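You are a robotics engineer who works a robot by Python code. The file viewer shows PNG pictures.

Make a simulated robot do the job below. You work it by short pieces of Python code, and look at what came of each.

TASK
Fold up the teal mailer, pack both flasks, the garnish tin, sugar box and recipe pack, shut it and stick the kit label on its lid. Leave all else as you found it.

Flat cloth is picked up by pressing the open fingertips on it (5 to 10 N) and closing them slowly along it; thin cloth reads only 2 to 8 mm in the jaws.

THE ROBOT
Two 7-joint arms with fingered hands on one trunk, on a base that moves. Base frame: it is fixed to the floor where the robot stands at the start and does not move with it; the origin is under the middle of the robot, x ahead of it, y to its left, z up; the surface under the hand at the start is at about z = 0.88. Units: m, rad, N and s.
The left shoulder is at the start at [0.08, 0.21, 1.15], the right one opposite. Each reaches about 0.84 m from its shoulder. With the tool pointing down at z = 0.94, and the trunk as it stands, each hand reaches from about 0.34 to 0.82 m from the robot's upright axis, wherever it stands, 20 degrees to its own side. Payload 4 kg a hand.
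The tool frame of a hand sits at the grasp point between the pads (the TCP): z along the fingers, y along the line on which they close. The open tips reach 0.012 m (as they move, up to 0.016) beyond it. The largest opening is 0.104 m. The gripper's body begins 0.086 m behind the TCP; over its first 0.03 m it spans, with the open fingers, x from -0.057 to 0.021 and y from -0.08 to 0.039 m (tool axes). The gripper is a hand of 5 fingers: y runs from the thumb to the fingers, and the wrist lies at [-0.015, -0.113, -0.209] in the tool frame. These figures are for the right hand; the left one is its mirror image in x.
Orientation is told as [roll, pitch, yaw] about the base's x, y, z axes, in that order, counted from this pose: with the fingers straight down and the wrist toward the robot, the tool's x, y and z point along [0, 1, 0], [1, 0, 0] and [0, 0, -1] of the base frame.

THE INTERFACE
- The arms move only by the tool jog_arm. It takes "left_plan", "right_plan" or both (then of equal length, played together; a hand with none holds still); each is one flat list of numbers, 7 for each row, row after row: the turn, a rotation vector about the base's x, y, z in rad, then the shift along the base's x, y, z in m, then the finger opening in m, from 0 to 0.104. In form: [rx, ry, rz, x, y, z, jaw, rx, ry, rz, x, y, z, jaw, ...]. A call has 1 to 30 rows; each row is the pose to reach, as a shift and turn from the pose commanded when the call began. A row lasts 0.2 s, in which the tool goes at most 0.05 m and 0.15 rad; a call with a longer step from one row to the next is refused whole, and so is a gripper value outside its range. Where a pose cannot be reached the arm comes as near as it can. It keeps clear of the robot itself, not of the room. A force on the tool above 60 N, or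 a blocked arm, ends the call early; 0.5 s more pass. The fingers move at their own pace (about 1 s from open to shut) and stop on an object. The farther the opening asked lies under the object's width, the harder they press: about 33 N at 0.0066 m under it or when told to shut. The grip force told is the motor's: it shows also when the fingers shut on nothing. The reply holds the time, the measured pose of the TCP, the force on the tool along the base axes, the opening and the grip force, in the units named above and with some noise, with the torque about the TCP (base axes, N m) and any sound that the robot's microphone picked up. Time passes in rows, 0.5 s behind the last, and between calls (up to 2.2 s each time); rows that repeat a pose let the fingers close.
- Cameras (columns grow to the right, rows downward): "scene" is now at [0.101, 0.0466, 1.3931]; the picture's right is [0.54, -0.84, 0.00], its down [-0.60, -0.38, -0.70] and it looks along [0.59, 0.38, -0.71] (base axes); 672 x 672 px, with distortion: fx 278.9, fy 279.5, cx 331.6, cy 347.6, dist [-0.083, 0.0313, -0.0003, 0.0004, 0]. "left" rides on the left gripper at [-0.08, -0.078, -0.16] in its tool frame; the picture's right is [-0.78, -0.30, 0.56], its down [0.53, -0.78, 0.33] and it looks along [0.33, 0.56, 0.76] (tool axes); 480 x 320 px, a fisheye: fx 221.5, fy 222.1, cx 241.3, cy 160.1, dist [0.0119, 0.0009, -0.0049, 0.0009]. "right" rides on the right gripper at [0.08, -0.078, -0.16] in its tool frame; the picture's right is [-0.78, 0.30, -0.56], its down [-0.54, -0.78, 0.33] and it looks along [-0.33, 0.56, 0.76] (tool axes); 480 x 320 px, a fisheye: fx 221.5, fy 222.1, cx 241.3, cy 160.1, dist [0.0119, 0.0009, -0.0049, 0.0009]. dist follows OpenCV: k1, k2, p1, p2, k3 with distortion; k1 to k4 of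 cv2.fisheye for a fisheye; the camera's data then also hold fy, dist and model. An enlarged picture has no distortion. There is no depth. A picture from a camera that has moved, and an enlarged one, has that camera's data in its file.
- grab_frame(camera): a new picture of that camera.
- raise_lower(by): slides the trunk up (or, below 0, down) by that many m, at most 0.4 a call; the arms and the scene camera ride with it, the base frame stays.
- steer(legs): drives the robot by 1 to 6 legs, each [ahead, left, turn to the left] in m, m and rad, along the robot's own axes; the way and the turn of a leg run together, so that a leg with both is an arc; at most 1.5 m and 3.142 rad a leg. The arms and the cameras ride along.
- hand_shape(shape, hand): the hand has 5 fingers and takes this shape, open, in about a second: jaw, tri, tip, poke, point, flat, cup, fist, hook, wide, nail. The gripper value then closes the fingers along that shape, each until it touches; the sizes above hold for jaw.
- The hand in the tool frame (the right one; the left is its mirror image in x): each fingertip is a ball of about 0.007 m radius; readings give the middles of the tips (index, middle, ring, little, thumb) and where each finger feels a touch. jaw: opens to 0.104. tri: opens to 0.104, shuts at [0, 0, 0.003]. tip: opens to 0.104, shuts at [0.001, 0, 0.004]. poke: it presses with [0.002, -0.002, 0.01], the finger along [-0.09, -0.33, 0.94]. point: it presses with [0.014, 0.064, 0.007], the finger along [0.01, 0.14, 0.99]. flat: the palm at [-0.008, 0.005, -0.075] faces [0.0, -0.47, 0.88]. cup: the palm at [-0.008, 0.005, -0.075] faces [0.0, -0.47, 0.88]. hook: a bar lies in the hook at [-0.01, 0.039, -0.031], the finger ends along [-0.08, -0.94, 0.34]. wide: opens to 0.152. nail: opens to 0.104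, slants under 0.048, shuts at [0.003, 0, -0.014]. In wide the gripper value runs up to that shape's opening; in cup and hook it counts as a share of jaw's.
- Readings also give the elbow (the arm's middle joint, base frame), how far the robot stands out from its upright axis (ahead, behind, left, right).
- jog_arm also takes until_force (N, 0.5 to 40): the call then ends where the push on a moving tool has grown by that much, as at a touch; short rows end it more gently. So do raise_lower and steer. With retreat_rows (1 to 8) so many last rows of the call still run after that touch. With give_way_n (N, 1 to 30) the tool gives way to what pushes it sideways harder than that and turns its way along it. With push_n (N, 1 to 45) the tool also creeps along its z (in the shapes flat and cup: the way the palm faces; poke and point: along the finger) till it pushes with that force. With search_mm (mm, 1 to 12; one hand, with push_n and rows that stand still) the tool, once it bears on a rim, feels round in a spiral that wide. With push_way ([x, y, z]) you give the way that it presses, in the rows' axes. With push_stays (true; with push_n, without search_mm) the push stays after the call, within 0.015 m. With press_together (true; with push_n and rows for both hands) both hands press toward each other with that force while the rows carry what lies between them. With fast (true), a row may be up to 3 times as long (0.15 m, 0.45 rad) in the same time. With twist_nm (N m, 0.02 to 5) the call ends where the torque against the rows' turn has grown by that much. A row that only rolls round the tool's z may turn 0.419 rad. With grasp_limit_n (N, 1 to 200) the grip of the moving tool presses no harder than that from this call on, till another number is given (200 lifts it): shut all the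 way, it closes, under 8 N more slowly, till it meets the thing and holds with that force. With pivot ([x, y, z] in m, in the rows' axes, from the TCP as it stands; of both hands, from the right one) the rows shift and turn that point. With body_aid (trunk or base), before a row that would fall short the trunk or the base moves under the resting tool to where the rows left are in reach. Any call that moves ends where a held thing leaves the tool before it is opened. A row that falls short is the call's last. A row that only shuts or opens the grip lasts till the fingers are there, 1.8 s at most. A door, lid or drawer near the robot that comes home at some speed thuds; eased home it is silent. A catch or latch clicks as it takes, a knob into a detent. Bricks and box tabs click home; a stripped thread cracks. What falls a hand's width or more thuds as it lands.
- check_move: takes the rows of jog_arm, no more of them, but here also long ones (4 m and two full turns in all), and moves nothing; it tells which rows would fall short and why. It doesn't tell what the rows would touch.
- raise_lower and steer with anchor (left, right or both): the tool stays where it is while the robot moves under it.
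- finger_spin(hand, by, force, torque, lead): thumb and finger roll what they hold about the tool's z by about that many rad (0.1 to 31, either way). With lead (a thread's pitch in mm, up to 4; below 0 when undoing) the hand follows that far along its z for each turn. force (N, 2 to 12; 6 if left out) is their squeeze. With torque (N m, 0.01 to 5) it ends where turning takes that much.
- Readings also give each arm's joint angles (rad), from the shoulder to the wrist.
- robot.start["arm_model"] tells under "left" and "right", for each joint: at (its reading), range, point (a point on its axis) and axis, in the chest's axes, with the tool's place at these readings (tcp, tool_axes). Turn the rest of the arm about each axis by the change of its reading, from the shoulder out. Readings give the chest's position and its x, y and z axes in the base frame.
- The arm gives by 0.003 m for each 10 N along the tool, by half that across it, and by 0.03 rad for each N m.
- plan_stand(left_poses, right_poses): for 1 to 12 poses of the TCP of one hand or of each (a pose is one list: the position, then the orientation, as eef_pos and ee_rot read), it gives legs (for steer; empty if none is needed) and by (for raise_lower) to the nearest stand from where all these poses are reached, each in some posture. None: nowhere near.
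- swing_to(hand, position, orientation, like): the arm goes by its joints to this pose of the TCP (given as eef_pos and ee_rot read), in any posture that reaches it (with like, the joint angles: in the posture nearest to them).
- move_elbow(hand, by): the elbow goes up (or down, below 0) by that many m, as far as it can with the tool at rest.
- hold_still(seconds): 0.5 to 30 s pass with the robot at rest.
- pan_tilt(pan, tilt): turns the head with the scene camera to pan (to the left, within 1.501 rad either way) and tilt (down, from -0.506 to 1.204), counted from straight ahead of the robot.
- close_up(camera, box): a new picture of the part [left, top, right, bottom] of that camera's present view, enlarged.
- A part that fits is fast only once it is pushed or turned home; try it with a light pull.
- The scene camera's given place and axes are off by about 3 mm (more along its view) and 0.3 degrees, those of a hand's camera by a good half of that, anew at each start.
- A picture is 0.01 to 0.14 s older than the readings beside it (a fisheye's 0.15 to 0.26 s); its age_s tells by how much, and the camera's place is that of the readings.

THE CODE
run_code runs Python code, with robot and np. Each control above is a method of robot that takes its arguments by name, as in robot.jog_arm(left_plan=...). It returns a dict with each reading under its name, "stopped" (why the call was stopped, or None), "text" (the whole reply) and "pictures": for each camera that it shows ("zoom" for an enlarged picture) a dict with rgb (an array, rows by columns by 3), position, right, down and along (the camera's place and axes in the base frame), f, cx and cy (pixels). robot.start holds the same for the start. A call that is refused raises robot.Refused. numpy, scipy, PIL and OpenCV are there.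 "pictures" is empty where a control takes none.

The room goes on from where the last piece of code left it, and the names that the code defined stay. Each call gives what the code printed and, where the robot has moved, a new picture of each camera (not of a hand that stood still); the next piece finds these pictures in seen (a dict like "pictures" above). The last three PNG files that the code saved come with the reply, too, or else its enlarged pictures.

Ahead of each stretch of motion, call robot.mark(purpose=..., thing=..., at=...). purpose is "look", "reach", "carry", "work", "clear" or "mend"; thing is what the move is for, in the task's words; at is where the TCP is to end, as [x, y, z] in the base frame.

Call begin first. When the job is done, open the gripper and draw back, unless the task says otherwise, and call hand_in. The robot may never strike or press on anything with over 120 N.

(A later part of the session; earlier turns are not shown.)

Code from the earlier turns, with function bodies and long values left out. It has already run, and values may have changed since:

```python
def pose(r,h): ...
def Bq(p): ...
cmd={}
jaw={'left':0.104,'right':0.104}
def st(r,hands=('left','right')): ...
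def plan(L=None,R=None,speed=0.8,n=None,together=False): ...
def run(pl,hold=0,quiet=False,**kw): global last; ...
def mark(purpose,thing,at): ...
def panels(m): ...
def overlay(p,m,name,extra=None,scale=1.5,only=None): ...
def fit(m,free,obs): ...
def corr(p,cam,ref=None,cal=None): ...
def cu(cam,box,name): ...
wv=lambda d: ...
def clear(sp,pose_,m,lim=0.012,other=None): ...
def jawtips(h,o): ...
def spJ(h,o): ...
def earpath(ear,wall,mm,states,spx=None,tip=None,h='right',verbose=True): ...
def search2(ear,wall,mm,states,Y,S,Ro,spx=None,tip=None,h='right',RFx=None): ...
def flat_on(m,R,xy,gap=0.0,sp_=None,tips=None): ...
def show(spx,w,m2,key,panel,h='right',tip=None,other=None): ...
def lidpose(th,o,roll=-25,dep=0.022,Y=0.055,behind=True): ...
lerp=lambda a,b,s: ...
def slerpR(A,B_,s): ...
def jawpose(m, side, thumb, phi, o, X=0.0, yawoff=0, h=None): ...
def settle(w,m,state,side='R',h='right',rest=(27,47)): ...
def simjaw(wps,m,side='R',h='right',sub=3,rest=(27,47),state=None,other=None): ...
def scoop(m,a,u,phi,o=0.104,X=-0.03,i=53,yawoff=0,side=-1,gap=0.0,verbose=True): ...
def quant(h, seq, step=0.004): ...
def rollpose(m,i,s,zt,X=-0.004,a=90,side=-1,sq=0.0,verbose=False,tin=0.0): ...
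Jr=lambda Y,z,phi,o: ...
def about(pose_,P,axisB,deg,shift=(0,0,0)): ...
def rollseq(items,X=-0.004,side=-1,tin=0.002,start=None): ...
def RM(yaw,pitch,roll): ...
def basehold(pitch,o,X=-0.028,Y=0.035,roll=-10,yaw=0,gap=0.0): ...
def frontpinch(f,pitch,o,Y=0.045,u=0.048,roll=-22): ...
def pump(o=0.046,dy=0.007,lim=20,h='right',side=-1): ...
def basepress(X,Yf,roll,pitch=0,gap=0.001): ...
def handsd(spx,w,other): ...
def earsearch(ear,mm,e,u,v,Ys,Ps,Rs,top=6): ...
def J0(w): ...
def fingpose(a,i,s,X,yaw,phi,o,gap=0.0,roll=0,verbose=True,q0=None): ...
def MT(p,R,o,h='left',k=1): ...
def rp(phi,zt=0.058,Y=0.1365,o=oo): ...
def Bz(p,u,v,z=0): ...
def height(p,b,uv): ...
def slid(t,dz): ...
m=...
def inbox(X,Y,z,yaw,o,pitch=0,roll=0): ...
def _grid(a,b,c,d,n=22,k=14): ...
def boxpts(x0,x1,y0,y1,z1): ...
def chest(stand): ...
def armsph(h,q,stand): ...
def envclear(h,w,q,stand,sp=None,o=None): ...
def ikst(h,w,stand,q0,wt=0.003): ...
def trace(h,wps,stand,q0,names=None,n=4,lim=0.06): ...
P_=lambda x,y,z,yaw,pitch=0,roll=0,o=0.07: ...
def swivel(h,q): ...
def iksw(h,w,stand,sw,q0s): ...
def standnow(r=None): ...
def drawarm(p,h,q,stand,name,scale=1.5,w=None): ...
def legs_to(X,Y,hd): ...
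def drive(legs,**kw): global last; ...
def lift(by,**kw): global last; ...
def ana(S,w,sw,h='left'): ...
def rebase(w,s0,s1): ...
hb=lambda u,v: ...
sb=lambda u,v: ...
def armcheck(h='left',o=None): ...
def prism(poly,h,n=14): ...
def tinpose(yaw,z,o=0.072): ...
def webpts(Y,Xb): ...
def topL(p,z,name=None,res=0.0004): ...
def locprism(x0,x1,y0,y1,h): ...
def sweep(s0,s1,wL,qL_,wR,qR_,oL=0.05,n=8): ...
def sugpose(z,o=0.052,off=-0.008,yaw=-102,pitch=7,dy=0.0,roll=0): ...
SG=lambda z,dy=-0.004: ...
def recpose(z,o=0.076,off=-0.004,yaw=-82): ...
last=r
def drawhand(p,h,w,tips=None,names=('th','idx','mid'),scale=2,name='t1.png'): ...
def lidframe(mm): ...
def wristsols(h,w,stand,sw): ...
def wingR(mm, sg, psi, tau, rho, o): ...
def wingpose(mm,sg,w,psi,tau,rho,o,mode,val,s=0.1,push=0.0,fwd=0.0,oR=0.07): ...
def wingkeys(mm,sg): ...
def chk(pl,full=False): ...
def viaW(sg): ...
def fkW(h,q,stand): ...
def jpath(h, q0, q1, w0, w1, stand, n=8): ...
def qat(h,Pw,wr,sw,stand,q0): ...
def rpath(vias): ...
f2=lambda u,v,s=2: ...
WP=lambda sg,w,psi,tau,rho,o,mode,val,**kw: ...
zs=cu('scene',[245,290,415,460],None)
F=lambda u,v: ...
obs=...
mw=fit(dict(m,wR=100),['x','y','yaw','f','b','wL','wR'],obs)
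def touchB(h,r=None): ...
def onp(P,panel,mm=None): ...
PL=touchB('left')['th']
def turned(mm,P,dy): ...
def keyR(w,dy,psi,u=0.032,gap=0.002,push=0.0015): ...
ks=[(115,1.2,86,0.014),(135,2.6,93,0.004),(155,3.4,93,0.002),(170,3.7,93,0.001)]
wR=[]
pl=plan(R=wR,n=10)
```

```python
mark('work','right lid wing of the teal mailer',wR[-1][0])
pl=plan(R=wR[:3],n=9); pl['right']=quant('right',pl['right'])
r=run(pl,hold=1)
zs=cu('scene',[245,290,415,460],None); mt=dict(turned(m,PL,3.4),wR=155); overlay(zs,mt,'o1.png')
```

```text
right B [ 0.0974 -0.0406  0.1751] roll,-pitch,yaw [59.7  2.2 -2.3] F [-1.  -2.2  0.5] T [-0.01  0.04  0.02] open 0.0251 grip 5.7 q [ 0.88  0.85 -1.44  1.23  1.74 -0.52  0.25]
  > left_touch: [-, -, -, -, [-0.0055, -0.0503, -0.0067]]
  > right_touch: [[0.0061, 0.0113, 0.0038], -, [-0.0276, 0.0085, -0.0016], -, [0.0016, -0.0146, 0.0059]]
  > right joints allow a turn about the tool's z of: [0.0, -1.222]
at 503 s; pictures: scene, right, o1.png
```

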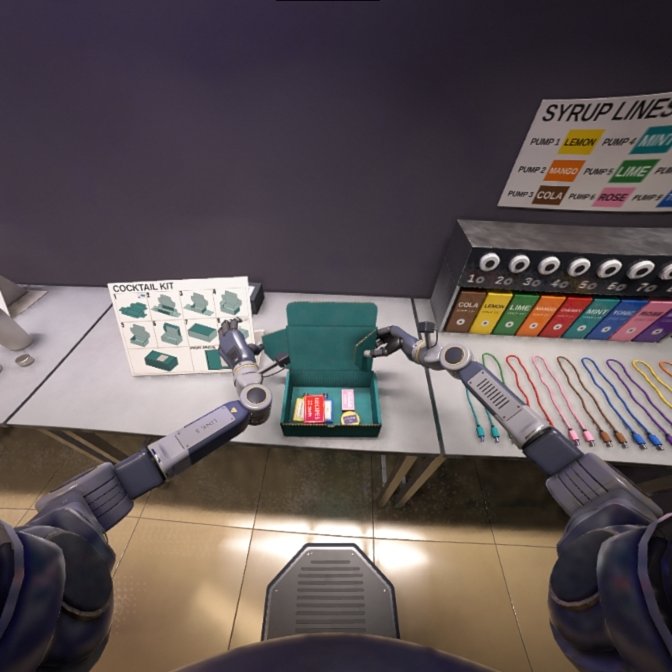

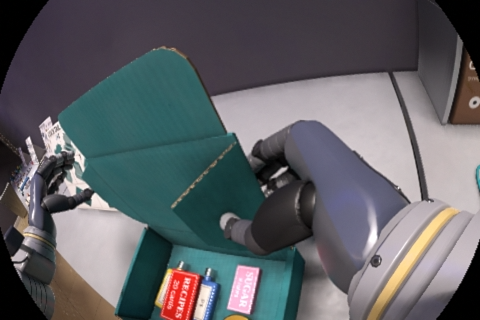

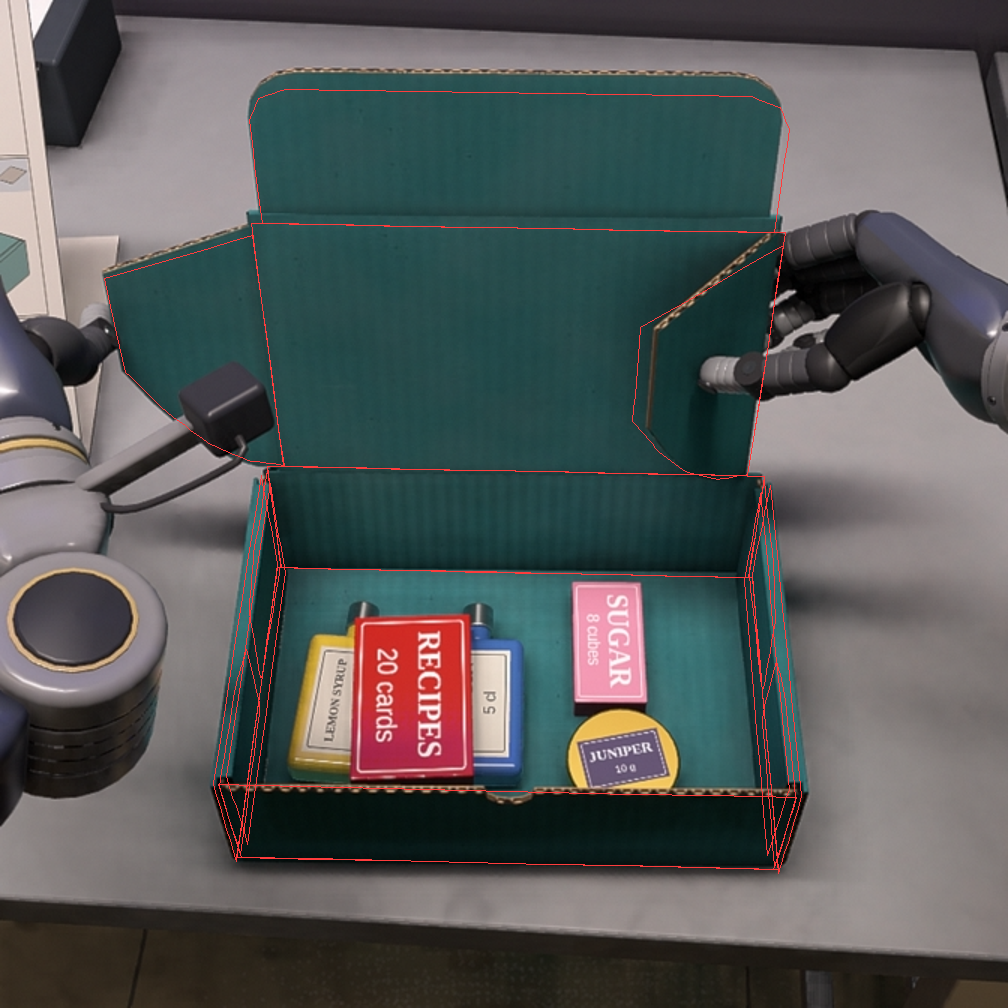

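```python
obs=[(zs,'lid',1,F(248,213)),(zs,'lid',2,F(781,217)),(zs,'f',2,F(221,785)),(zs,'f',1,F(803,793)),(zs,'wL',6,F(251,224)),(zs,'wL',5,F(104,270)),(zs,'wL',4,F(125,370)),(zs,'wR',5,F(656,329)),(zs,'wR',4,F(650,428)),(zs,'b',1,F(266,468)),(zs,'b',2,F(763,474))]
mw=fit(mt,['x','y','yaw','lid','wL','wR'],obs)
overlay(zs,mw,'o1.png')
overlay(corr(seen['right'],'right'),mw,'o2.png',scale=2.5,only=['lid','tuck','wR','wL','b'])
for h,pn in (('right','wR'),('left','wL')):
    p,R=pose(last,h); T=Bq(p+np.array(last[h+'_fingertips'])@R.T)
    print(h,'thumb on',pn,onp(T[4],pn,mw).round(4),'fingers on lid',[onp(t,'lid',mw).round(4).tolist() for t in T[:5]])
    print({k:onp(v,pn if k=='th' else 'lid',mw).round(4) for k,v in touchB(h).items()})
print(last['right_fingertips'],jaw)
```

```text
{'x': 0.0006, 'y': 0.053, 'yaw': 1.5345, 'lid': -1.9448, 'wL': 2.5175, 'wR': 143.186} res [ 2.  -0.4 -0.5 -0.3  0.7  1.5 -2.2 -0.3  1.   0.8  0.6  0.6 -0.4 -0.5  0.4  0.2 -0.9  0.4 -0.5 -0.1 -0.3 -1.3]
right thumb on wR [ 0.0357  0.0892 -0.0093] fingers on lid [[0.0985, -0.0907, -0.0064], [0.0849, -0.1004, -0.0076], [0.0718, -0.1112, -0.0072], [0.0647, -0.1287, -0.0067], [0.0892, -0.094, 0.0289]]
{'idx': array([ 0.0978, -0.0906, -0.0012]), 'ring': array([ 0.0711, -0.112 ,  0.0001]), 'th': array([ 0.0365,  0.09  , -0.0026])}
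left thumb on wL [ 0.0794 -0.0914 -0.0083] fingers on lid [[0.1516, 0.2471, -0.0299], [0.1417, 0.2605, -0.0259], [0.1344, 0.2735, -0.019], [0.1298, 0.2858, -0.0037], [0.0914, 0.1967, -0.0048]]
{'th': array([ 0.0698, -0.092 ,  0.001 ])}
[[0.0063, 0.0166, 0.004], [-0.0104, 0.0169, 0.0025], [-0.0271, 0.0157, -0.0004], [-0.0419, 0.0156, -0.0121], [-0.0011, -0.0192, 0.0017]] {'left': np.float64(0.07), 'right': 0.020124130086012514}
at 503 s; pictures: o1.png, o2.png
```

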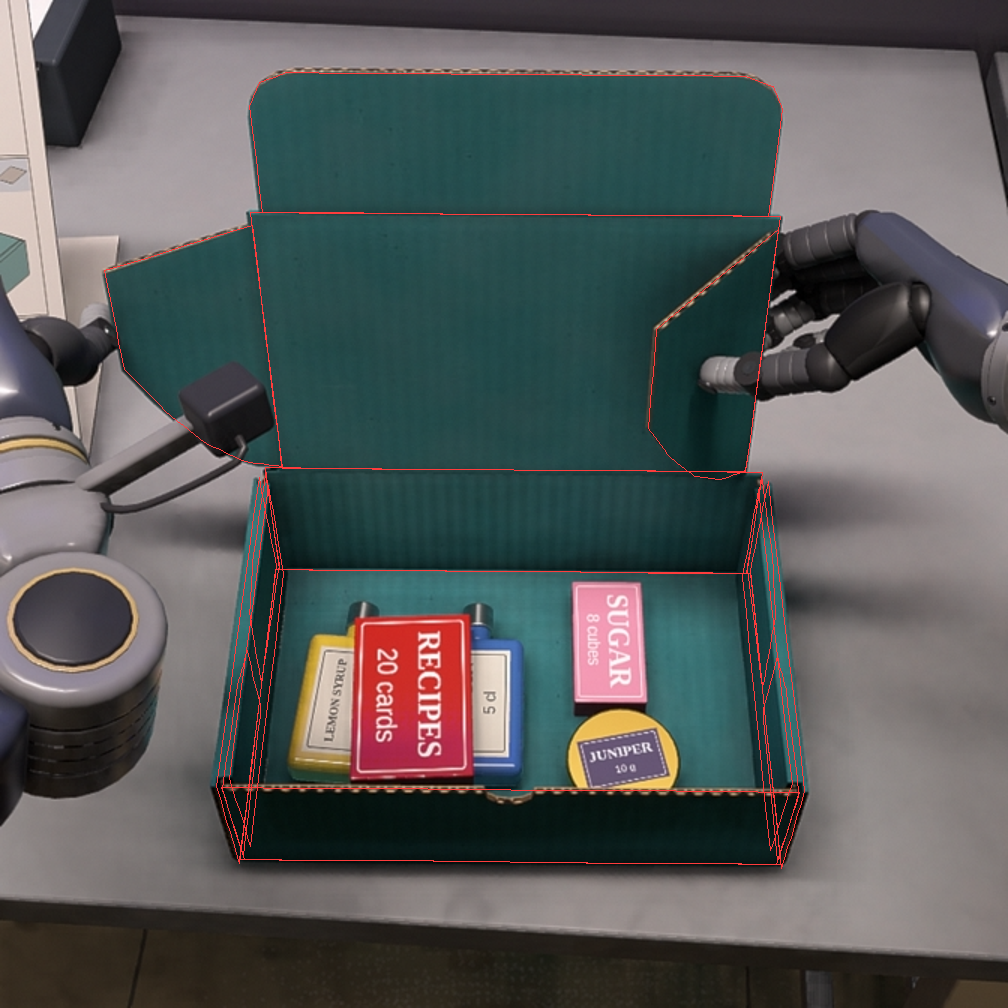

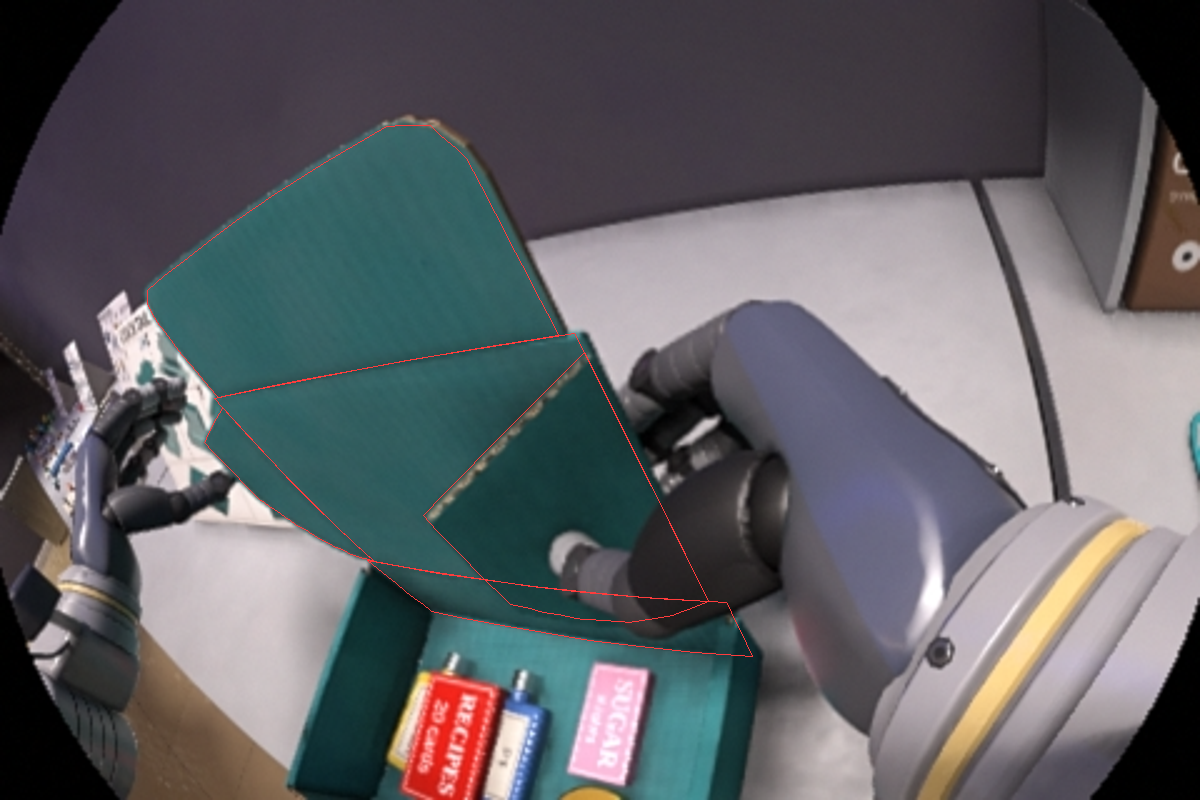

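```python
m.update(mw)
p0,R0r=cmd['right']
Rt=R0r
seq=[(p0+wv([0.001,0.003,0]),Rt,0.012),(p0+wv([0.002,0.006,0]),Rt,0.004),(p0+wv([0.003,0.008,0]),Rt,0.0),(p0+wv([0.0035,0.009,0]),Rt,0.0)]
mark('work','right lid wing of the teal mailer',seq[-1][0])
r=run({'right':seq},hold=2,grasp_limit_n=28)
zs=cu('scene',[245,290,415,460],None); mt=dict(m,wR=174); overlay(zs,mt,'o1.png')
print(last['right_fingertips'])
```

```text
right B [ 0.1017 -0.0309  0.1754] roll,-pitch,yaw [59.5  2.1 -2.5] F [ 0.2 -4.6  0.1] T [-0.04 -0.01  0.  ] open 0.0059 grip 22.8 q [ 0.85  0.86 -1.44  1.22  1.72 -0.5   0.28]
  > left_mean force: [-2.14, 3.86, 0.02]
  > left_touch: [-, -, -, -, [-0.0046, -0.0483, -0.0073]]
  > right_mean force: [2.5, -5.08, -0.16]
  > right_touch: [[0.0055, 0.0042, 0.0029], [-0.0108, 0.0028, 0.0039], [-0.0268, 0.0034, -0.0016], [-0.0395, 0.0043, -0.0072], [-0.0008, -0.0042, 0.0022]]
  > right joints allow a turn about the tool's z of: [0.0, -1.222]
[[0.0055, 0.0081, 0.0032], [-0.011, 0.0076, 0.0041], [-0.0271, 0.0092, 0.0005], [-0.0427, 0.0068, -0.0118], [-0.0009, -0.0078, 0.0008]]
at 505 s; pictures: scene, right, o1.png
```

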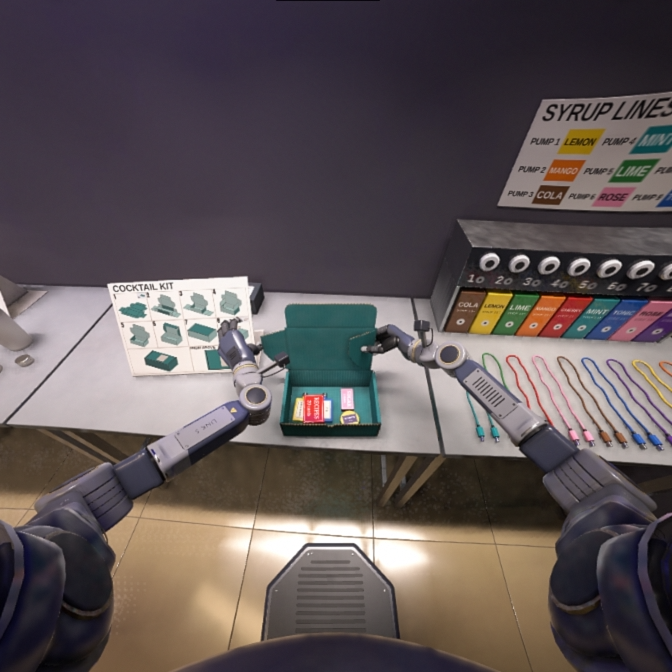

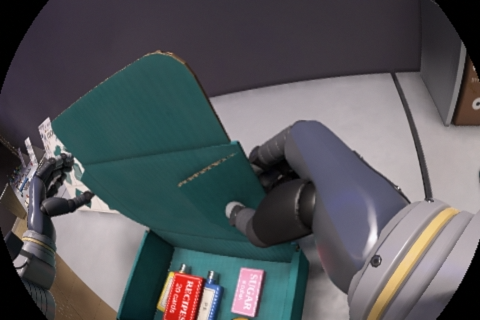

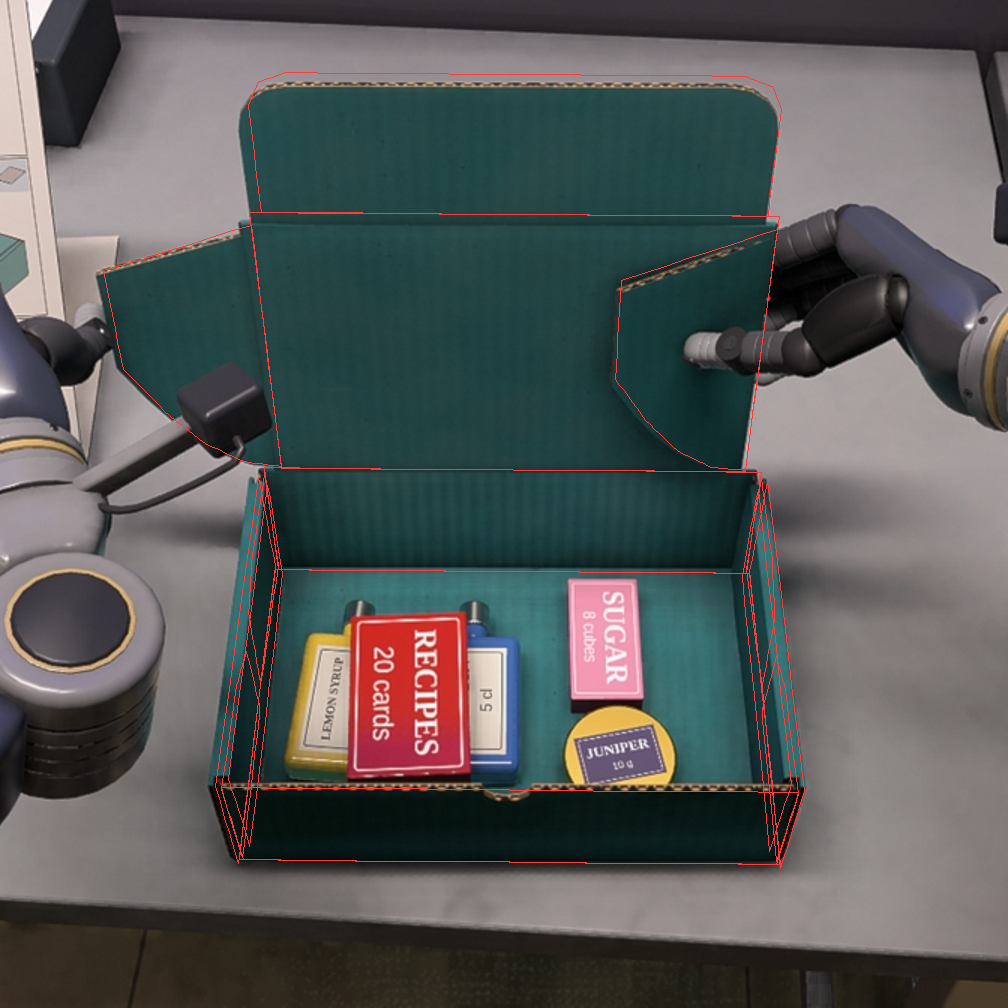

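```python
obs=[(zs,'lid',1,F(240,221)),(zs,'lid',2,F(778,225)),(zs,'f',2,F(218,785)),(zs,'f',1,F(799,789)),(zs,'wL',6,F(243,233)),(zs,'wL',5,F(97,273)),(zs,'wL',4,F(118,372)),(zs,'wR',5,F(618,290)),(zs,'wR',4,F(613,380)),(zs,'b',1,F(262,470)),(zs,'b',2,F(759,472))]
mw=fit(mt,['x','y','yaw','lid','wL','wR'],obs); m.update(mw)
overlay(zs,mw,'o1.png')
print({k:onp(v,'wL').round(4) for k,v in touchB('left').items()}, last['left_fingertips'])
print('cmd',Bq(cmd['left'][0]),'model touch',Bq(WP(1,m['wL'],6,30,45,0.07,'edge',0.010)[0]))
keysL=[(6,4,30,45,0.07,'edge',0.010,dict(push=.007,fwd=.003)),(16,1,30,45,0.07,'edge',0.010,dict(push=.010,fwd=.002)),(26,0,30,45,0.07,'edge',0.010,dict(push=.011)),(39,0,30,45,0.07,'edge',0.012,dict(push=.008)),(53,0,30,45,0.07,'edge',0.014,dict(push=.003)),(68,3,30,42,0.07,'edge',0.016,dict(push=.002)),
 (86,22,32,32,0.07,'face',0.052,{}),(95,50,33,18,0.066,'face',0.048,{}),(103,78,32,5,0.056,'face',0.045,{}),(115,93,30,0,0.042,'face',0.045,{}),(135,93,30,0,0.034,'face',0.045,{}),(163,93,30,0,0.0165,'face',0.045,{})]
wL=[WP(1,*k[:7],**k[7]) for k in keysL]
for k,w in zip(keysL,wL):
    mm=dict(m,wL=k[0]); print(k[0],np.round(Bq(w[0]),4),clear(spJ('left',w[2]),w[:2],mm,other=(spJ('right',0.005),cmd['right'])))
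pl=plan(L=wL,speed=0.7); print(len(pl['left'])); print(chk(pl))
```

```text
{'x': 0.0012, 'y': 0.0544, 'yaw': 1.817, 'lid': 0.6249, 'wL': 0.2023, 'wR': 173.9379} res [ 2.2  0.6 -1.  -0.6  0.4  1.6 -1.9  0.5  1.4  0.9  0.6  1.7  0.7 -1.3 -0.3 -1.4 -0.8  1.6 -0.9 -1.5 -0.7 -1.4]
{'th': array([ 0.0714, -0.0933,  0.0012])} [[-0.0062, 0.0405, 0.0039], [0.0109, 0.0415, 0.0036], [0.0267, 0.0434, -0.0004], [0.0423, 0.0445, -0.0132], [0.0009, -0.0413, 0.0032]]
cmd [0.1158 0.2799 0.2011] model touch [0.1172 0.2801 0.2003]
6 [0.1068 0.2731 0.2015] wL:th -7
16 [0.0951 0.2686 0.2027] wL:th -8
26 [0.086  0.2636 0.2037] wL:th -8
39 [0.0747 0.2584 0.2049] wL:th -6
53 [0.0648 0.2515 0.206 ] wL:th -4
68 [0.0585 0.2373 0.2053] wL:th -3
86 [0.0661 0.2169 0.1992] wL:thT -2
95 [0.0795 0.2024 0.1892] wL:thT -2
103 [0.0858 0.1836 0.1804] wL:thT -1
115 [0.0824 0.1664 0.1776] lid:idxT 2 wL:thT -1
135 [0.0854 0.1519 0.1771] lid:idxT 1 wL:thT -1
163 [0.0936 0.1371 0.1759] lid:idxT 0 wL:thT -1
21
every row is in reach
at 505 s; pictures: scene, o1.png
```

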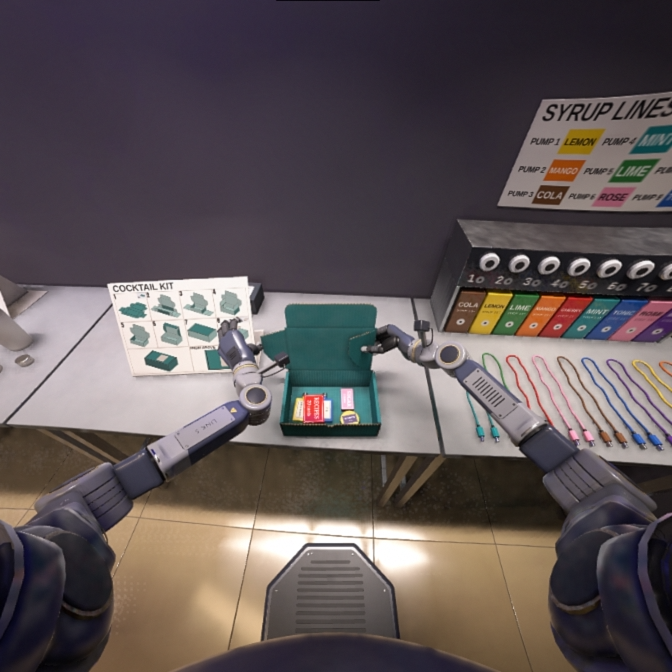

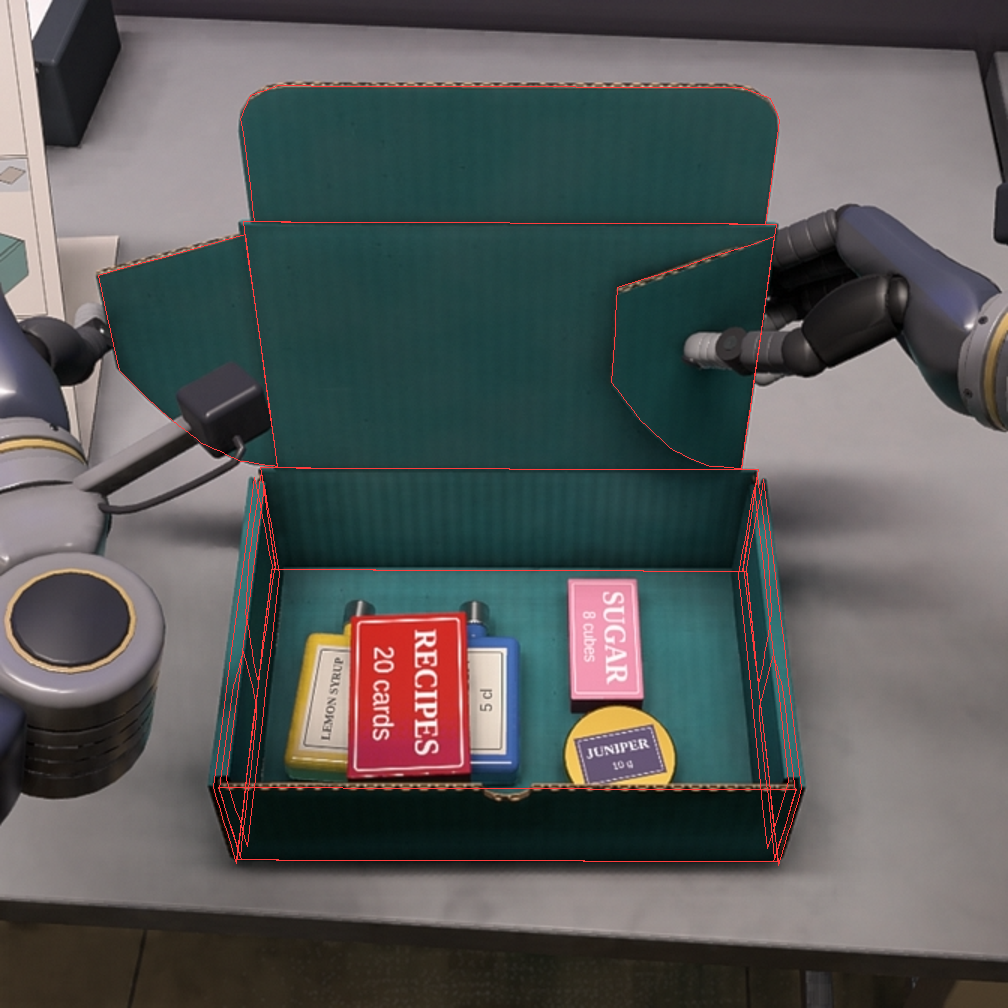

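```python
mark('work','left lid wing of the teal mailer',wL[-1][0])
pl=plan(L=wL[:5],n=9)
r=run(pl); st(r,('right',))
zs=cu('scene',[245,290,415,460],None); mt=dict(m,wL=55); overlay(zs,mt,'o1.png')
```

```text
left B [0.0653 0.2498 0.2038] roll,-pitch,yaw [-47.7 -39.6  67.2] F [-0.3  1.6 -0.6] T [ 0.1   0.03 -0.02] open 0.0727 grip 0.0 q [ 0.81  0.62 -1.76  1.54 -0.96 -1.41  2.31]
  > left_touch: [-, -, -, -, [-0.0113, -0.0549, -0.0058]]
  > right_touch: [[0.0076, 0.0035, 0.004], [-0.0101, 0.003, 0.0032], [-0.0267, 0.0027, -0.0007], -, [0.0007, -0.004, 0.0019]]
  > left joints allow a turn about the tool's z of: [2.443, -4.538]
right B [ 0.1    -0.03    0.1743] roll,-pitch,yaw [59.9  2.  -2.2] F [ 0.3 -1.5 -0.4] T [-0.   -0.09 -0.02] open 0.0046 grip 25.3 q [ 0.85  0.85 -1.44  1.22  1.73 -0.5   0.26]
  > left_touch: [-, -, -, -, [-0.0113, -0.0549, -0.0058]]
  > right_touch: [[0.0076, 0.0035, 0.004], [-0.0101, 0.003, 0.0032], [-0.0267, 0.0027, -0.0007], -, [0.0007, -0.004, 0.0019]]
  > left joints allow a turn about the tool's z of: [2.443, -4.538]
at 507 s; pictures: scene, left, o1.png
```

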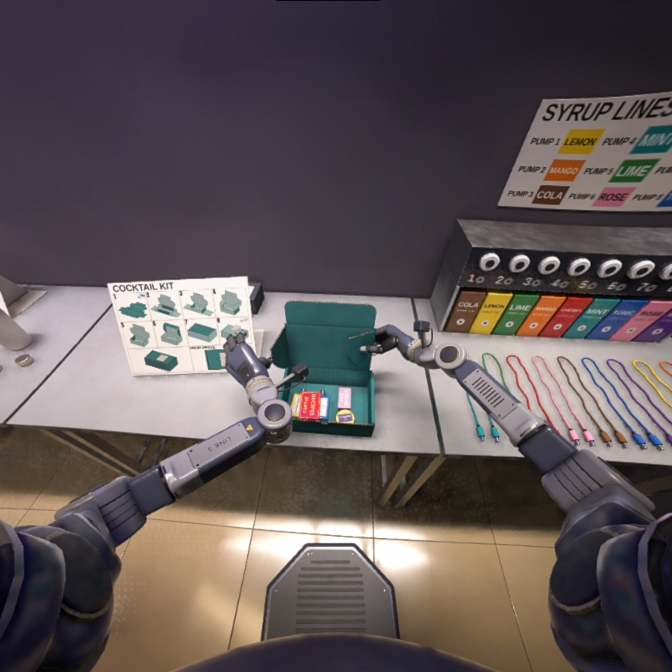

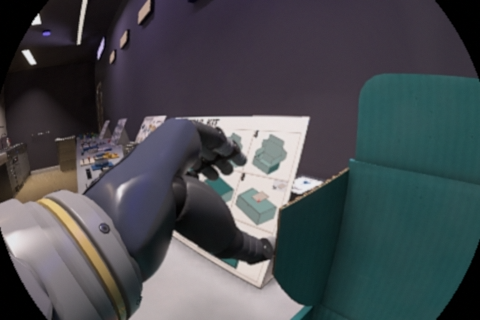

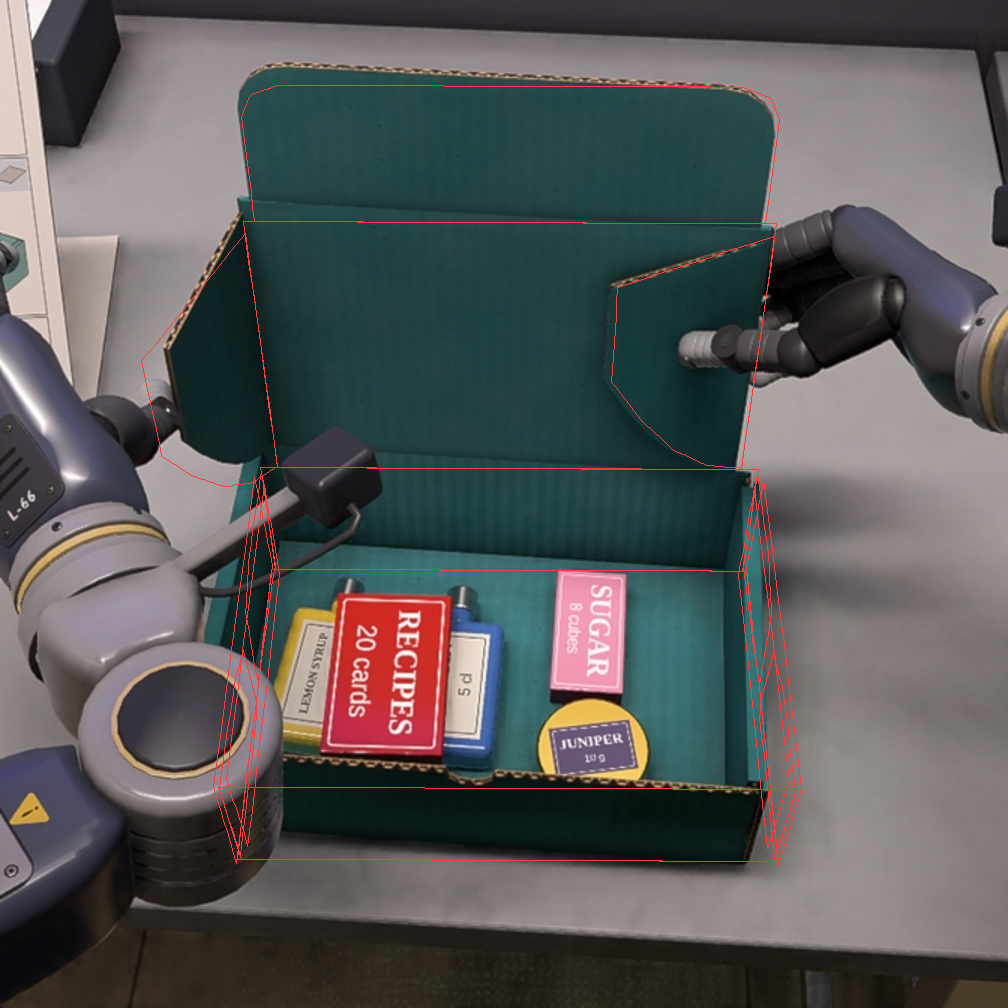

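```python
obs=[(zs,'lid',1,F(238,199)),(zs,'lid',2,F(775,227)),(zs,'f',1,F(764,792)),(zs,'wL',6,F(240,212)),(zs,'wL',5,F(166,348)),(zs,'wL',4,F(184,442)),(zs,'wR',5,F(611,285)),(zs,'wR',4,F(604,376)),(zs,'b',2,F(752,473))]
mw=fit(mt,['x','y','yaw','lid','wL','wR'],obs); m.update(mw)
overlay(zs,mw,'o1.png')
overlay(corr(seen['left'],'left'),mw,'o2.png',scale=2.5,only=['lid','tuck','wR','wL','b'])
p,R=pose(last,'left'); T=Bq(p+np.array(last['left_fingertips'])@R.T)
print({k:onp(v,'wL').round(4) for k,v in touchB('left').items()}, onp(T[4],'wL'), last['left_fingertips'])
print('cmd',Bq(cmd['left'][0]),'model touch',Bq(WP(1,m['wL'],0,30,45,0.07,'edge',0.010)[0]))
```

```text
{'x': 0.0077, 'y': 0.0639, 'yaw': -1.8819, 'lid': 0.9639, 'wL': 69.9335, 'wR': 173.7043} res [ 2.5  1.  -2.6 -0.2 -1.  -0.1  2.3  0.6 -0.   0.1 -0.2  0.7 -0.4 -1.   0.1  1.1 -0.7 -0.6]
{'th': array([ 0.0669, -0.091 ,  0.0003])} [ 0.0643 -0.089  -0.0105] [[-0.0062, 0.0405, 0.0039], [0.0109, 0.0415, 0.0036], [0.0267, 0.0434, -0.0004], [0.0423, 0.0445, -0.0132], [-0.0063, -0.0483, 0.0018]]
cmd [0.0648 0.2515 0.206 ] model touch [0.0692 0.2419 0.2072]
at 507 s; pictures: o1.png, o2.png
```

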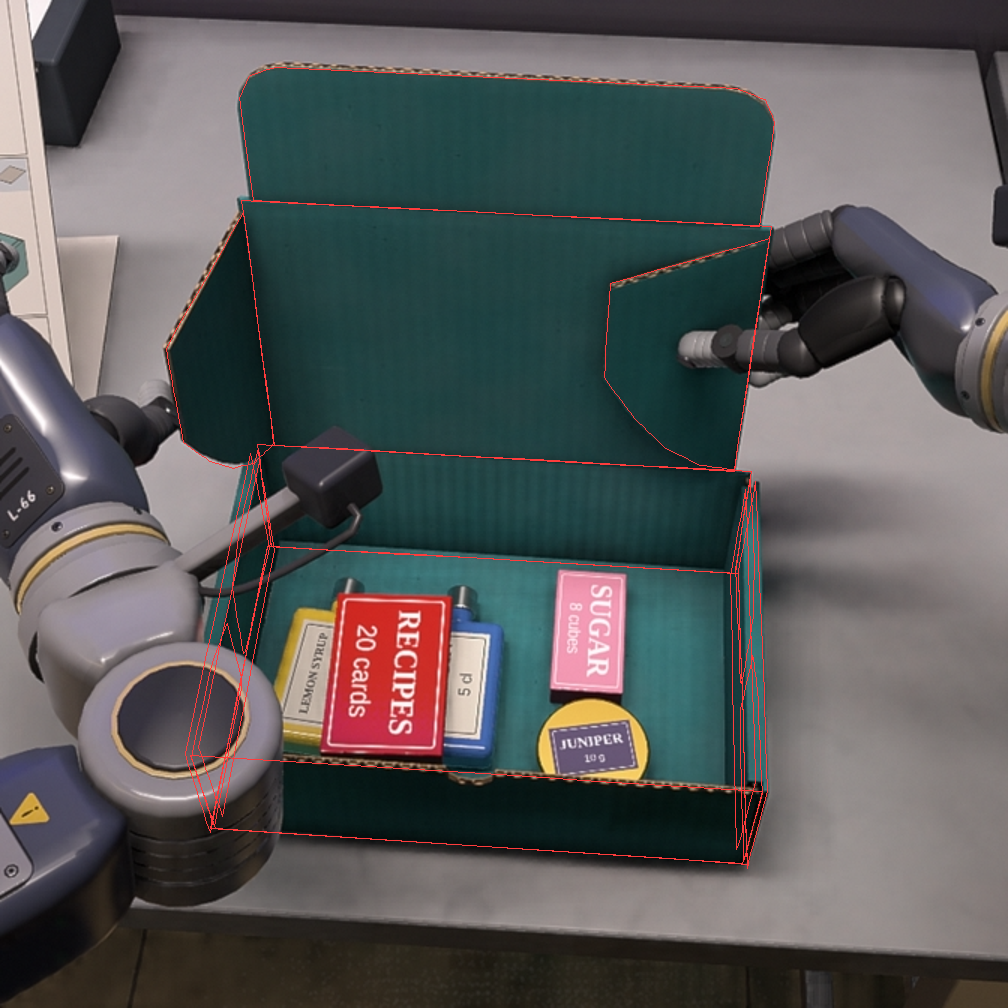

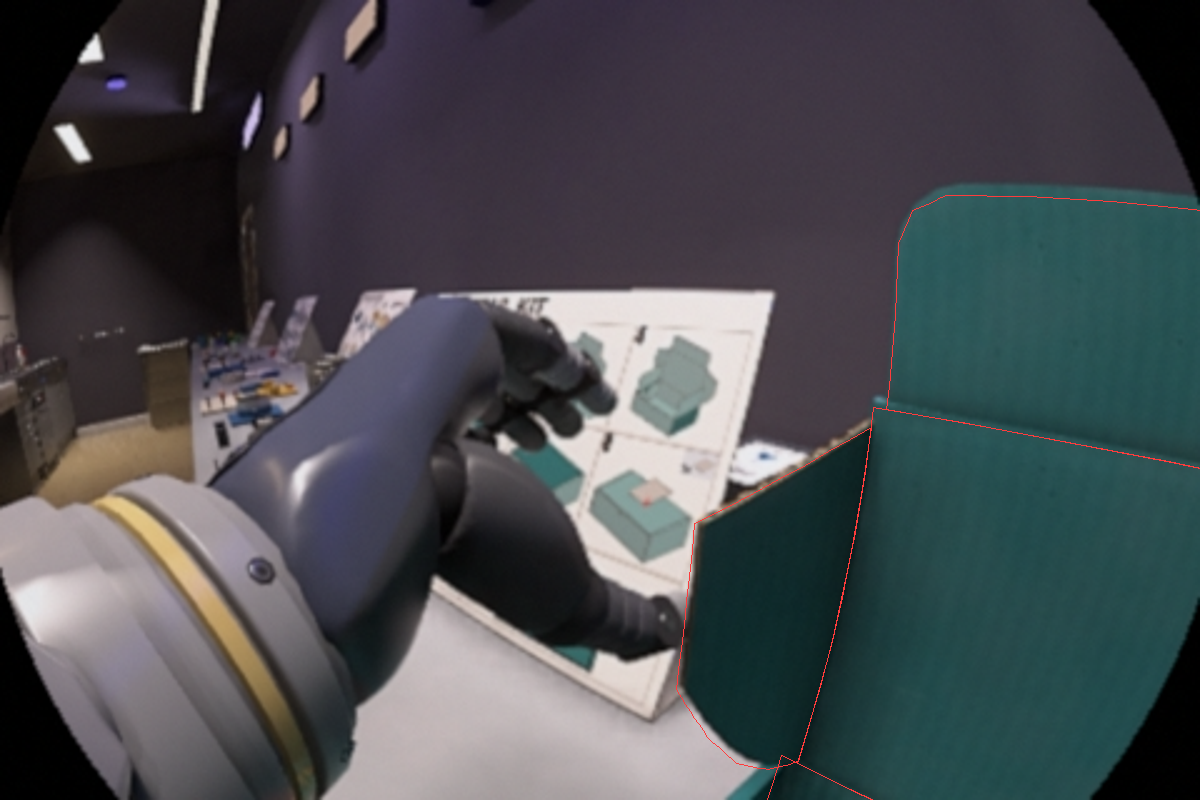

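```python
PR=touchB('right')['th']
def keyL(w,dy,psi,tau,rho,u,gap,push=0.0015,o=None):
    mm=dict(turned(m,PR,dy),wL=w)
    for oo in ([o] if o else np.arange(0.0,0.075,0.0005)):
        wp=wingpose(mm,1,w,psi,tau,rho,oo,'face',u,s=0.090,push=push)
        T=Bq(wp[0]+jawtips('left',oo)@wp[1].T)
        if -onp(T[0],'lid',mm)[2]>=0.0085+gap: break
    return wp,mm
ks=[(80,0,6,30,41,0.0625,0,0.07),(88,0.2,24,32,32,0.059,0,0.07),(96,0.6,50,33,18,0.055,0,0.07),(104,1.0,78,32,5,0.051,0,0.064),(115,1.4,93,30,0,0.049,0.004,None),(130,1.8,93,30,0,0.048,0.0,None),(145,2.2,93,30,0,0.047,-0.001,None),(160,2.5,93,30,0,0.046,-0.002,None)]
wL=[];mL=[]
for w,dy,psi,tau,rho,u,g,o in ks:
    wp,mm=keyL(w,dy,psi,tau,rho,u,g,o=o); wL.append(wp); mL.append(mm)
    T=Bq(wp[0]+jawtips('left',wp[2])@wp[1].T)
    print(w,np.round(Bq(wp[0]),4),round(wp[2],4),clear(spJ('left',wp[2]),wp[:2],mm),[onp(t,'lid',mm).round(3).tolist() for t in T[[0,1,2,4]]])
pl=plan(L=wL,speed=0.7); print(len(pl['left'])); print(chk(pl))
trace('left',wL,standnow(),last['left_joint angles'])
```

```text
80 [0.0661 0.2279 0.2036] 0.07 wL:th -4 [[0.146, 0.192, 0.032], [0.135, 0.204, 0.036], [0.127, 0.216, 0.045], [0.09, 0.135, 0.06]]
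88 [0.0748 0.2183 0.1978] 0.07 wL:thT -3 [[0.137, 0.181, 0.014], [0.125, 0.192, 0.016], [0.115, 0.205, 0.023], [0.09, 0.126, 0.059]]
96 [0.0867 0.2046 0.1884] 0.07 wL:thT -3 [[0.122, 0.161, -0.011], [0.108, 0.171, -0.01], [0.097, 0.184, -0.006], [0.09, 0.118, 0.056]]
104 [0.094  0.1847 0.1791] 0.064 wL:thT -3 [[0.105, 0.128, -0.024], [0.091, 0.136, -0.024], [0.079, 0.149, -0.024], [0.09, 0.111, 0.052]]
115 [0.0887 0.1673 0.1758] 0.046 lid:idxT 3 wL:thT -3 [[0.098, 0.102, -0.013], [0.083, 0.11, -0.013], [0.071, 0.122, -0.014], [0.09, 0.102, 0.048]]
130 [0.0881 0.1557 0.1755] 0.036 lid:idxT -1 wL:thT -3 [[0.098, 0.09, -0.009], [0.083, 0.098, -0.009], [0.071, 0.11, -0.01], [0.09, 0.091, 0.042]]
145 [0.0906 0.1462 0.1749] 0.027 lid:idxT -2 wL:thT -2 [[0.097, 0.08, -0.008], [0.082, 0.088, -0.008], [0.07, 0.1, -0.009], [0.09, 0.082, 0.034]]
160 [0.0942 0.1394 0.1742] 0.0155 lid:idxT -3 wL:thT -2 [[0.097, 0.073, -0.007], [0.082, 0.081, -0.007], [0.07, 0.093, -0.008], [0.09, 0.075, 0.024]]
19
every row is in reach
0 True [ 0.87  0.64 -1.83  1.59 -0.93 -1.29  2.37] elb [-0.34  0.4   0.26] d 0.39 {'boxH': -3}
1 True [ 1.01  0.75 -1.89  1.65 -0.76 -0.98  2.43] elb [-0.35  0.44  0.28] d 0.38 {'boxH': 3}
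2 True [ 1.05  0.96 -1.9   1.59 -0.45 -0.51  2.5 ] elb [-0.34  0.48  0.33] d 0.39 {'boxH': 0}
3 True [ 0.92  1.19 -1.94  1.34 -0.23  0.05  2.63] elb [-0.29  0.49  0.39] d 0.45 {'boxH': -10}
4 True [ 0.82  1.23 -1.95  1.15 -0.2   0.38  2.66] elb [-0.27  0.47  0.41] d 0.48 {'boxH': -10}
5 True [ 0.81  1.22 -1.95  1.17 -0.2   0.34  2.67] elb [-0.27  0.47  0.4 ] d 0.48 {'boxH': -13}
6 True [ 0.79  1.22 -1.95  1.17 -0.19  0.31  2.68] elb [-0.26  0.47  0.4 ] d 0.48 {'boxH': -16}
7 True [ 0.76  1.21 -1.94  1.17 -0.19  0.29  2.68] elb [-0.26  0.46  0.4 ] d 0.48 {'boxH': -15}
at 508 s; pictures: scene
```

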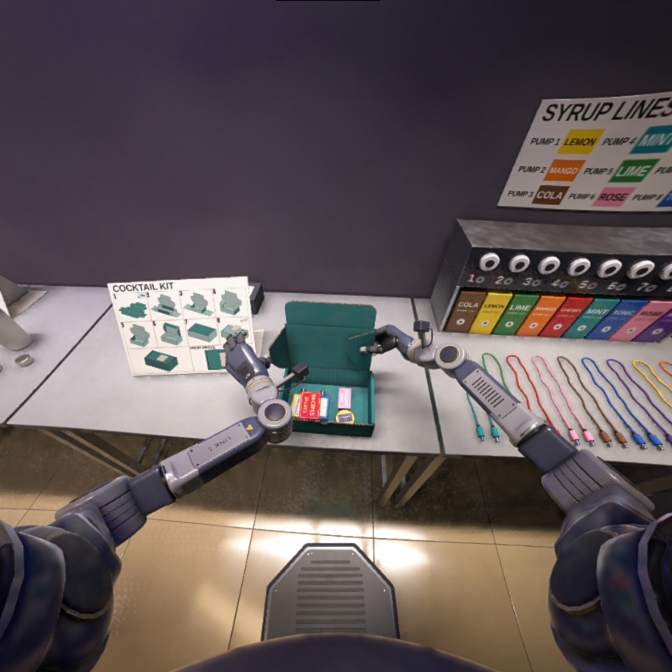

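```python
mark('work','left lid wing of the teal mailer',wL[-1][0])
pl=plan(L=wL[:4],speed=0.75); pl['left']=quant('left',pl['left']); print(len(pl['left']))
r=run(pl); st(r,('right',))
zs=cu('scene',[245,290,415,460],None); mt=mL[3]; overlay(zs,mt,'o1.png'); print(last['left_fingertips'])
```

```text
13
left B [0.0949 0.1839 0.1777] roll,-pitch,yaw [-56.9  -2.2  13.9] F [0.3 2.4 0. ] T [-0.03  0.   -0.07] open 0.0691 grip 0.0 q [ 0.92  1.2  -1.95  1.34 -0.12  0.04  2.52]
  > left_touch: [-, -, -, -, [-0.0031, -0.0493, 0.0117]]
  > right_touch: [[0.0057, 0.0029, 0.0027], [-0.0105, 0.0031, 0.0027], [-0.0267, 0.0024, -0.0011], -, [0.0005, -0.0032, 0.0018]]
  > left joints allow a turn about the tool's z of: [1.571, -0.698]
right B [ 0.0999 -0.0295  0.1742] roll,-pitch,yaw [59.9  2.1 -2.2] F [-0.4 -0.9  0.4] T [-0.   -0.01  0.03] open 0.0046 grip 19.9 q [ 0.85  0.85 -1.44  1.22  1.73 -0.5   0.26]
  > left_touch: [-, -, -, -, [-0.0031, -0.0493, 0.0117]]
  > right_touch: [[0.0057, 0.0029, 0.0027], [-0.0105, 0.0031, 0.0027], [-0.0267, 0.0024, -0.0011], -, [0.0005, -0.0032, 0.0018]]
  > left joints allow a turn about the tool's z of: [1.571, -0.698]
[[-0.0059, 0.0401, 0.0041], [0.0112, 0.0397, 0.0034], [0.0265, 0.0409, -0.0005], [0.0433, 0.0435, -0.0111], [0.0006, -0.0438, 0.003]]
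at 511 s; pictures: scene, left, o1.png
```

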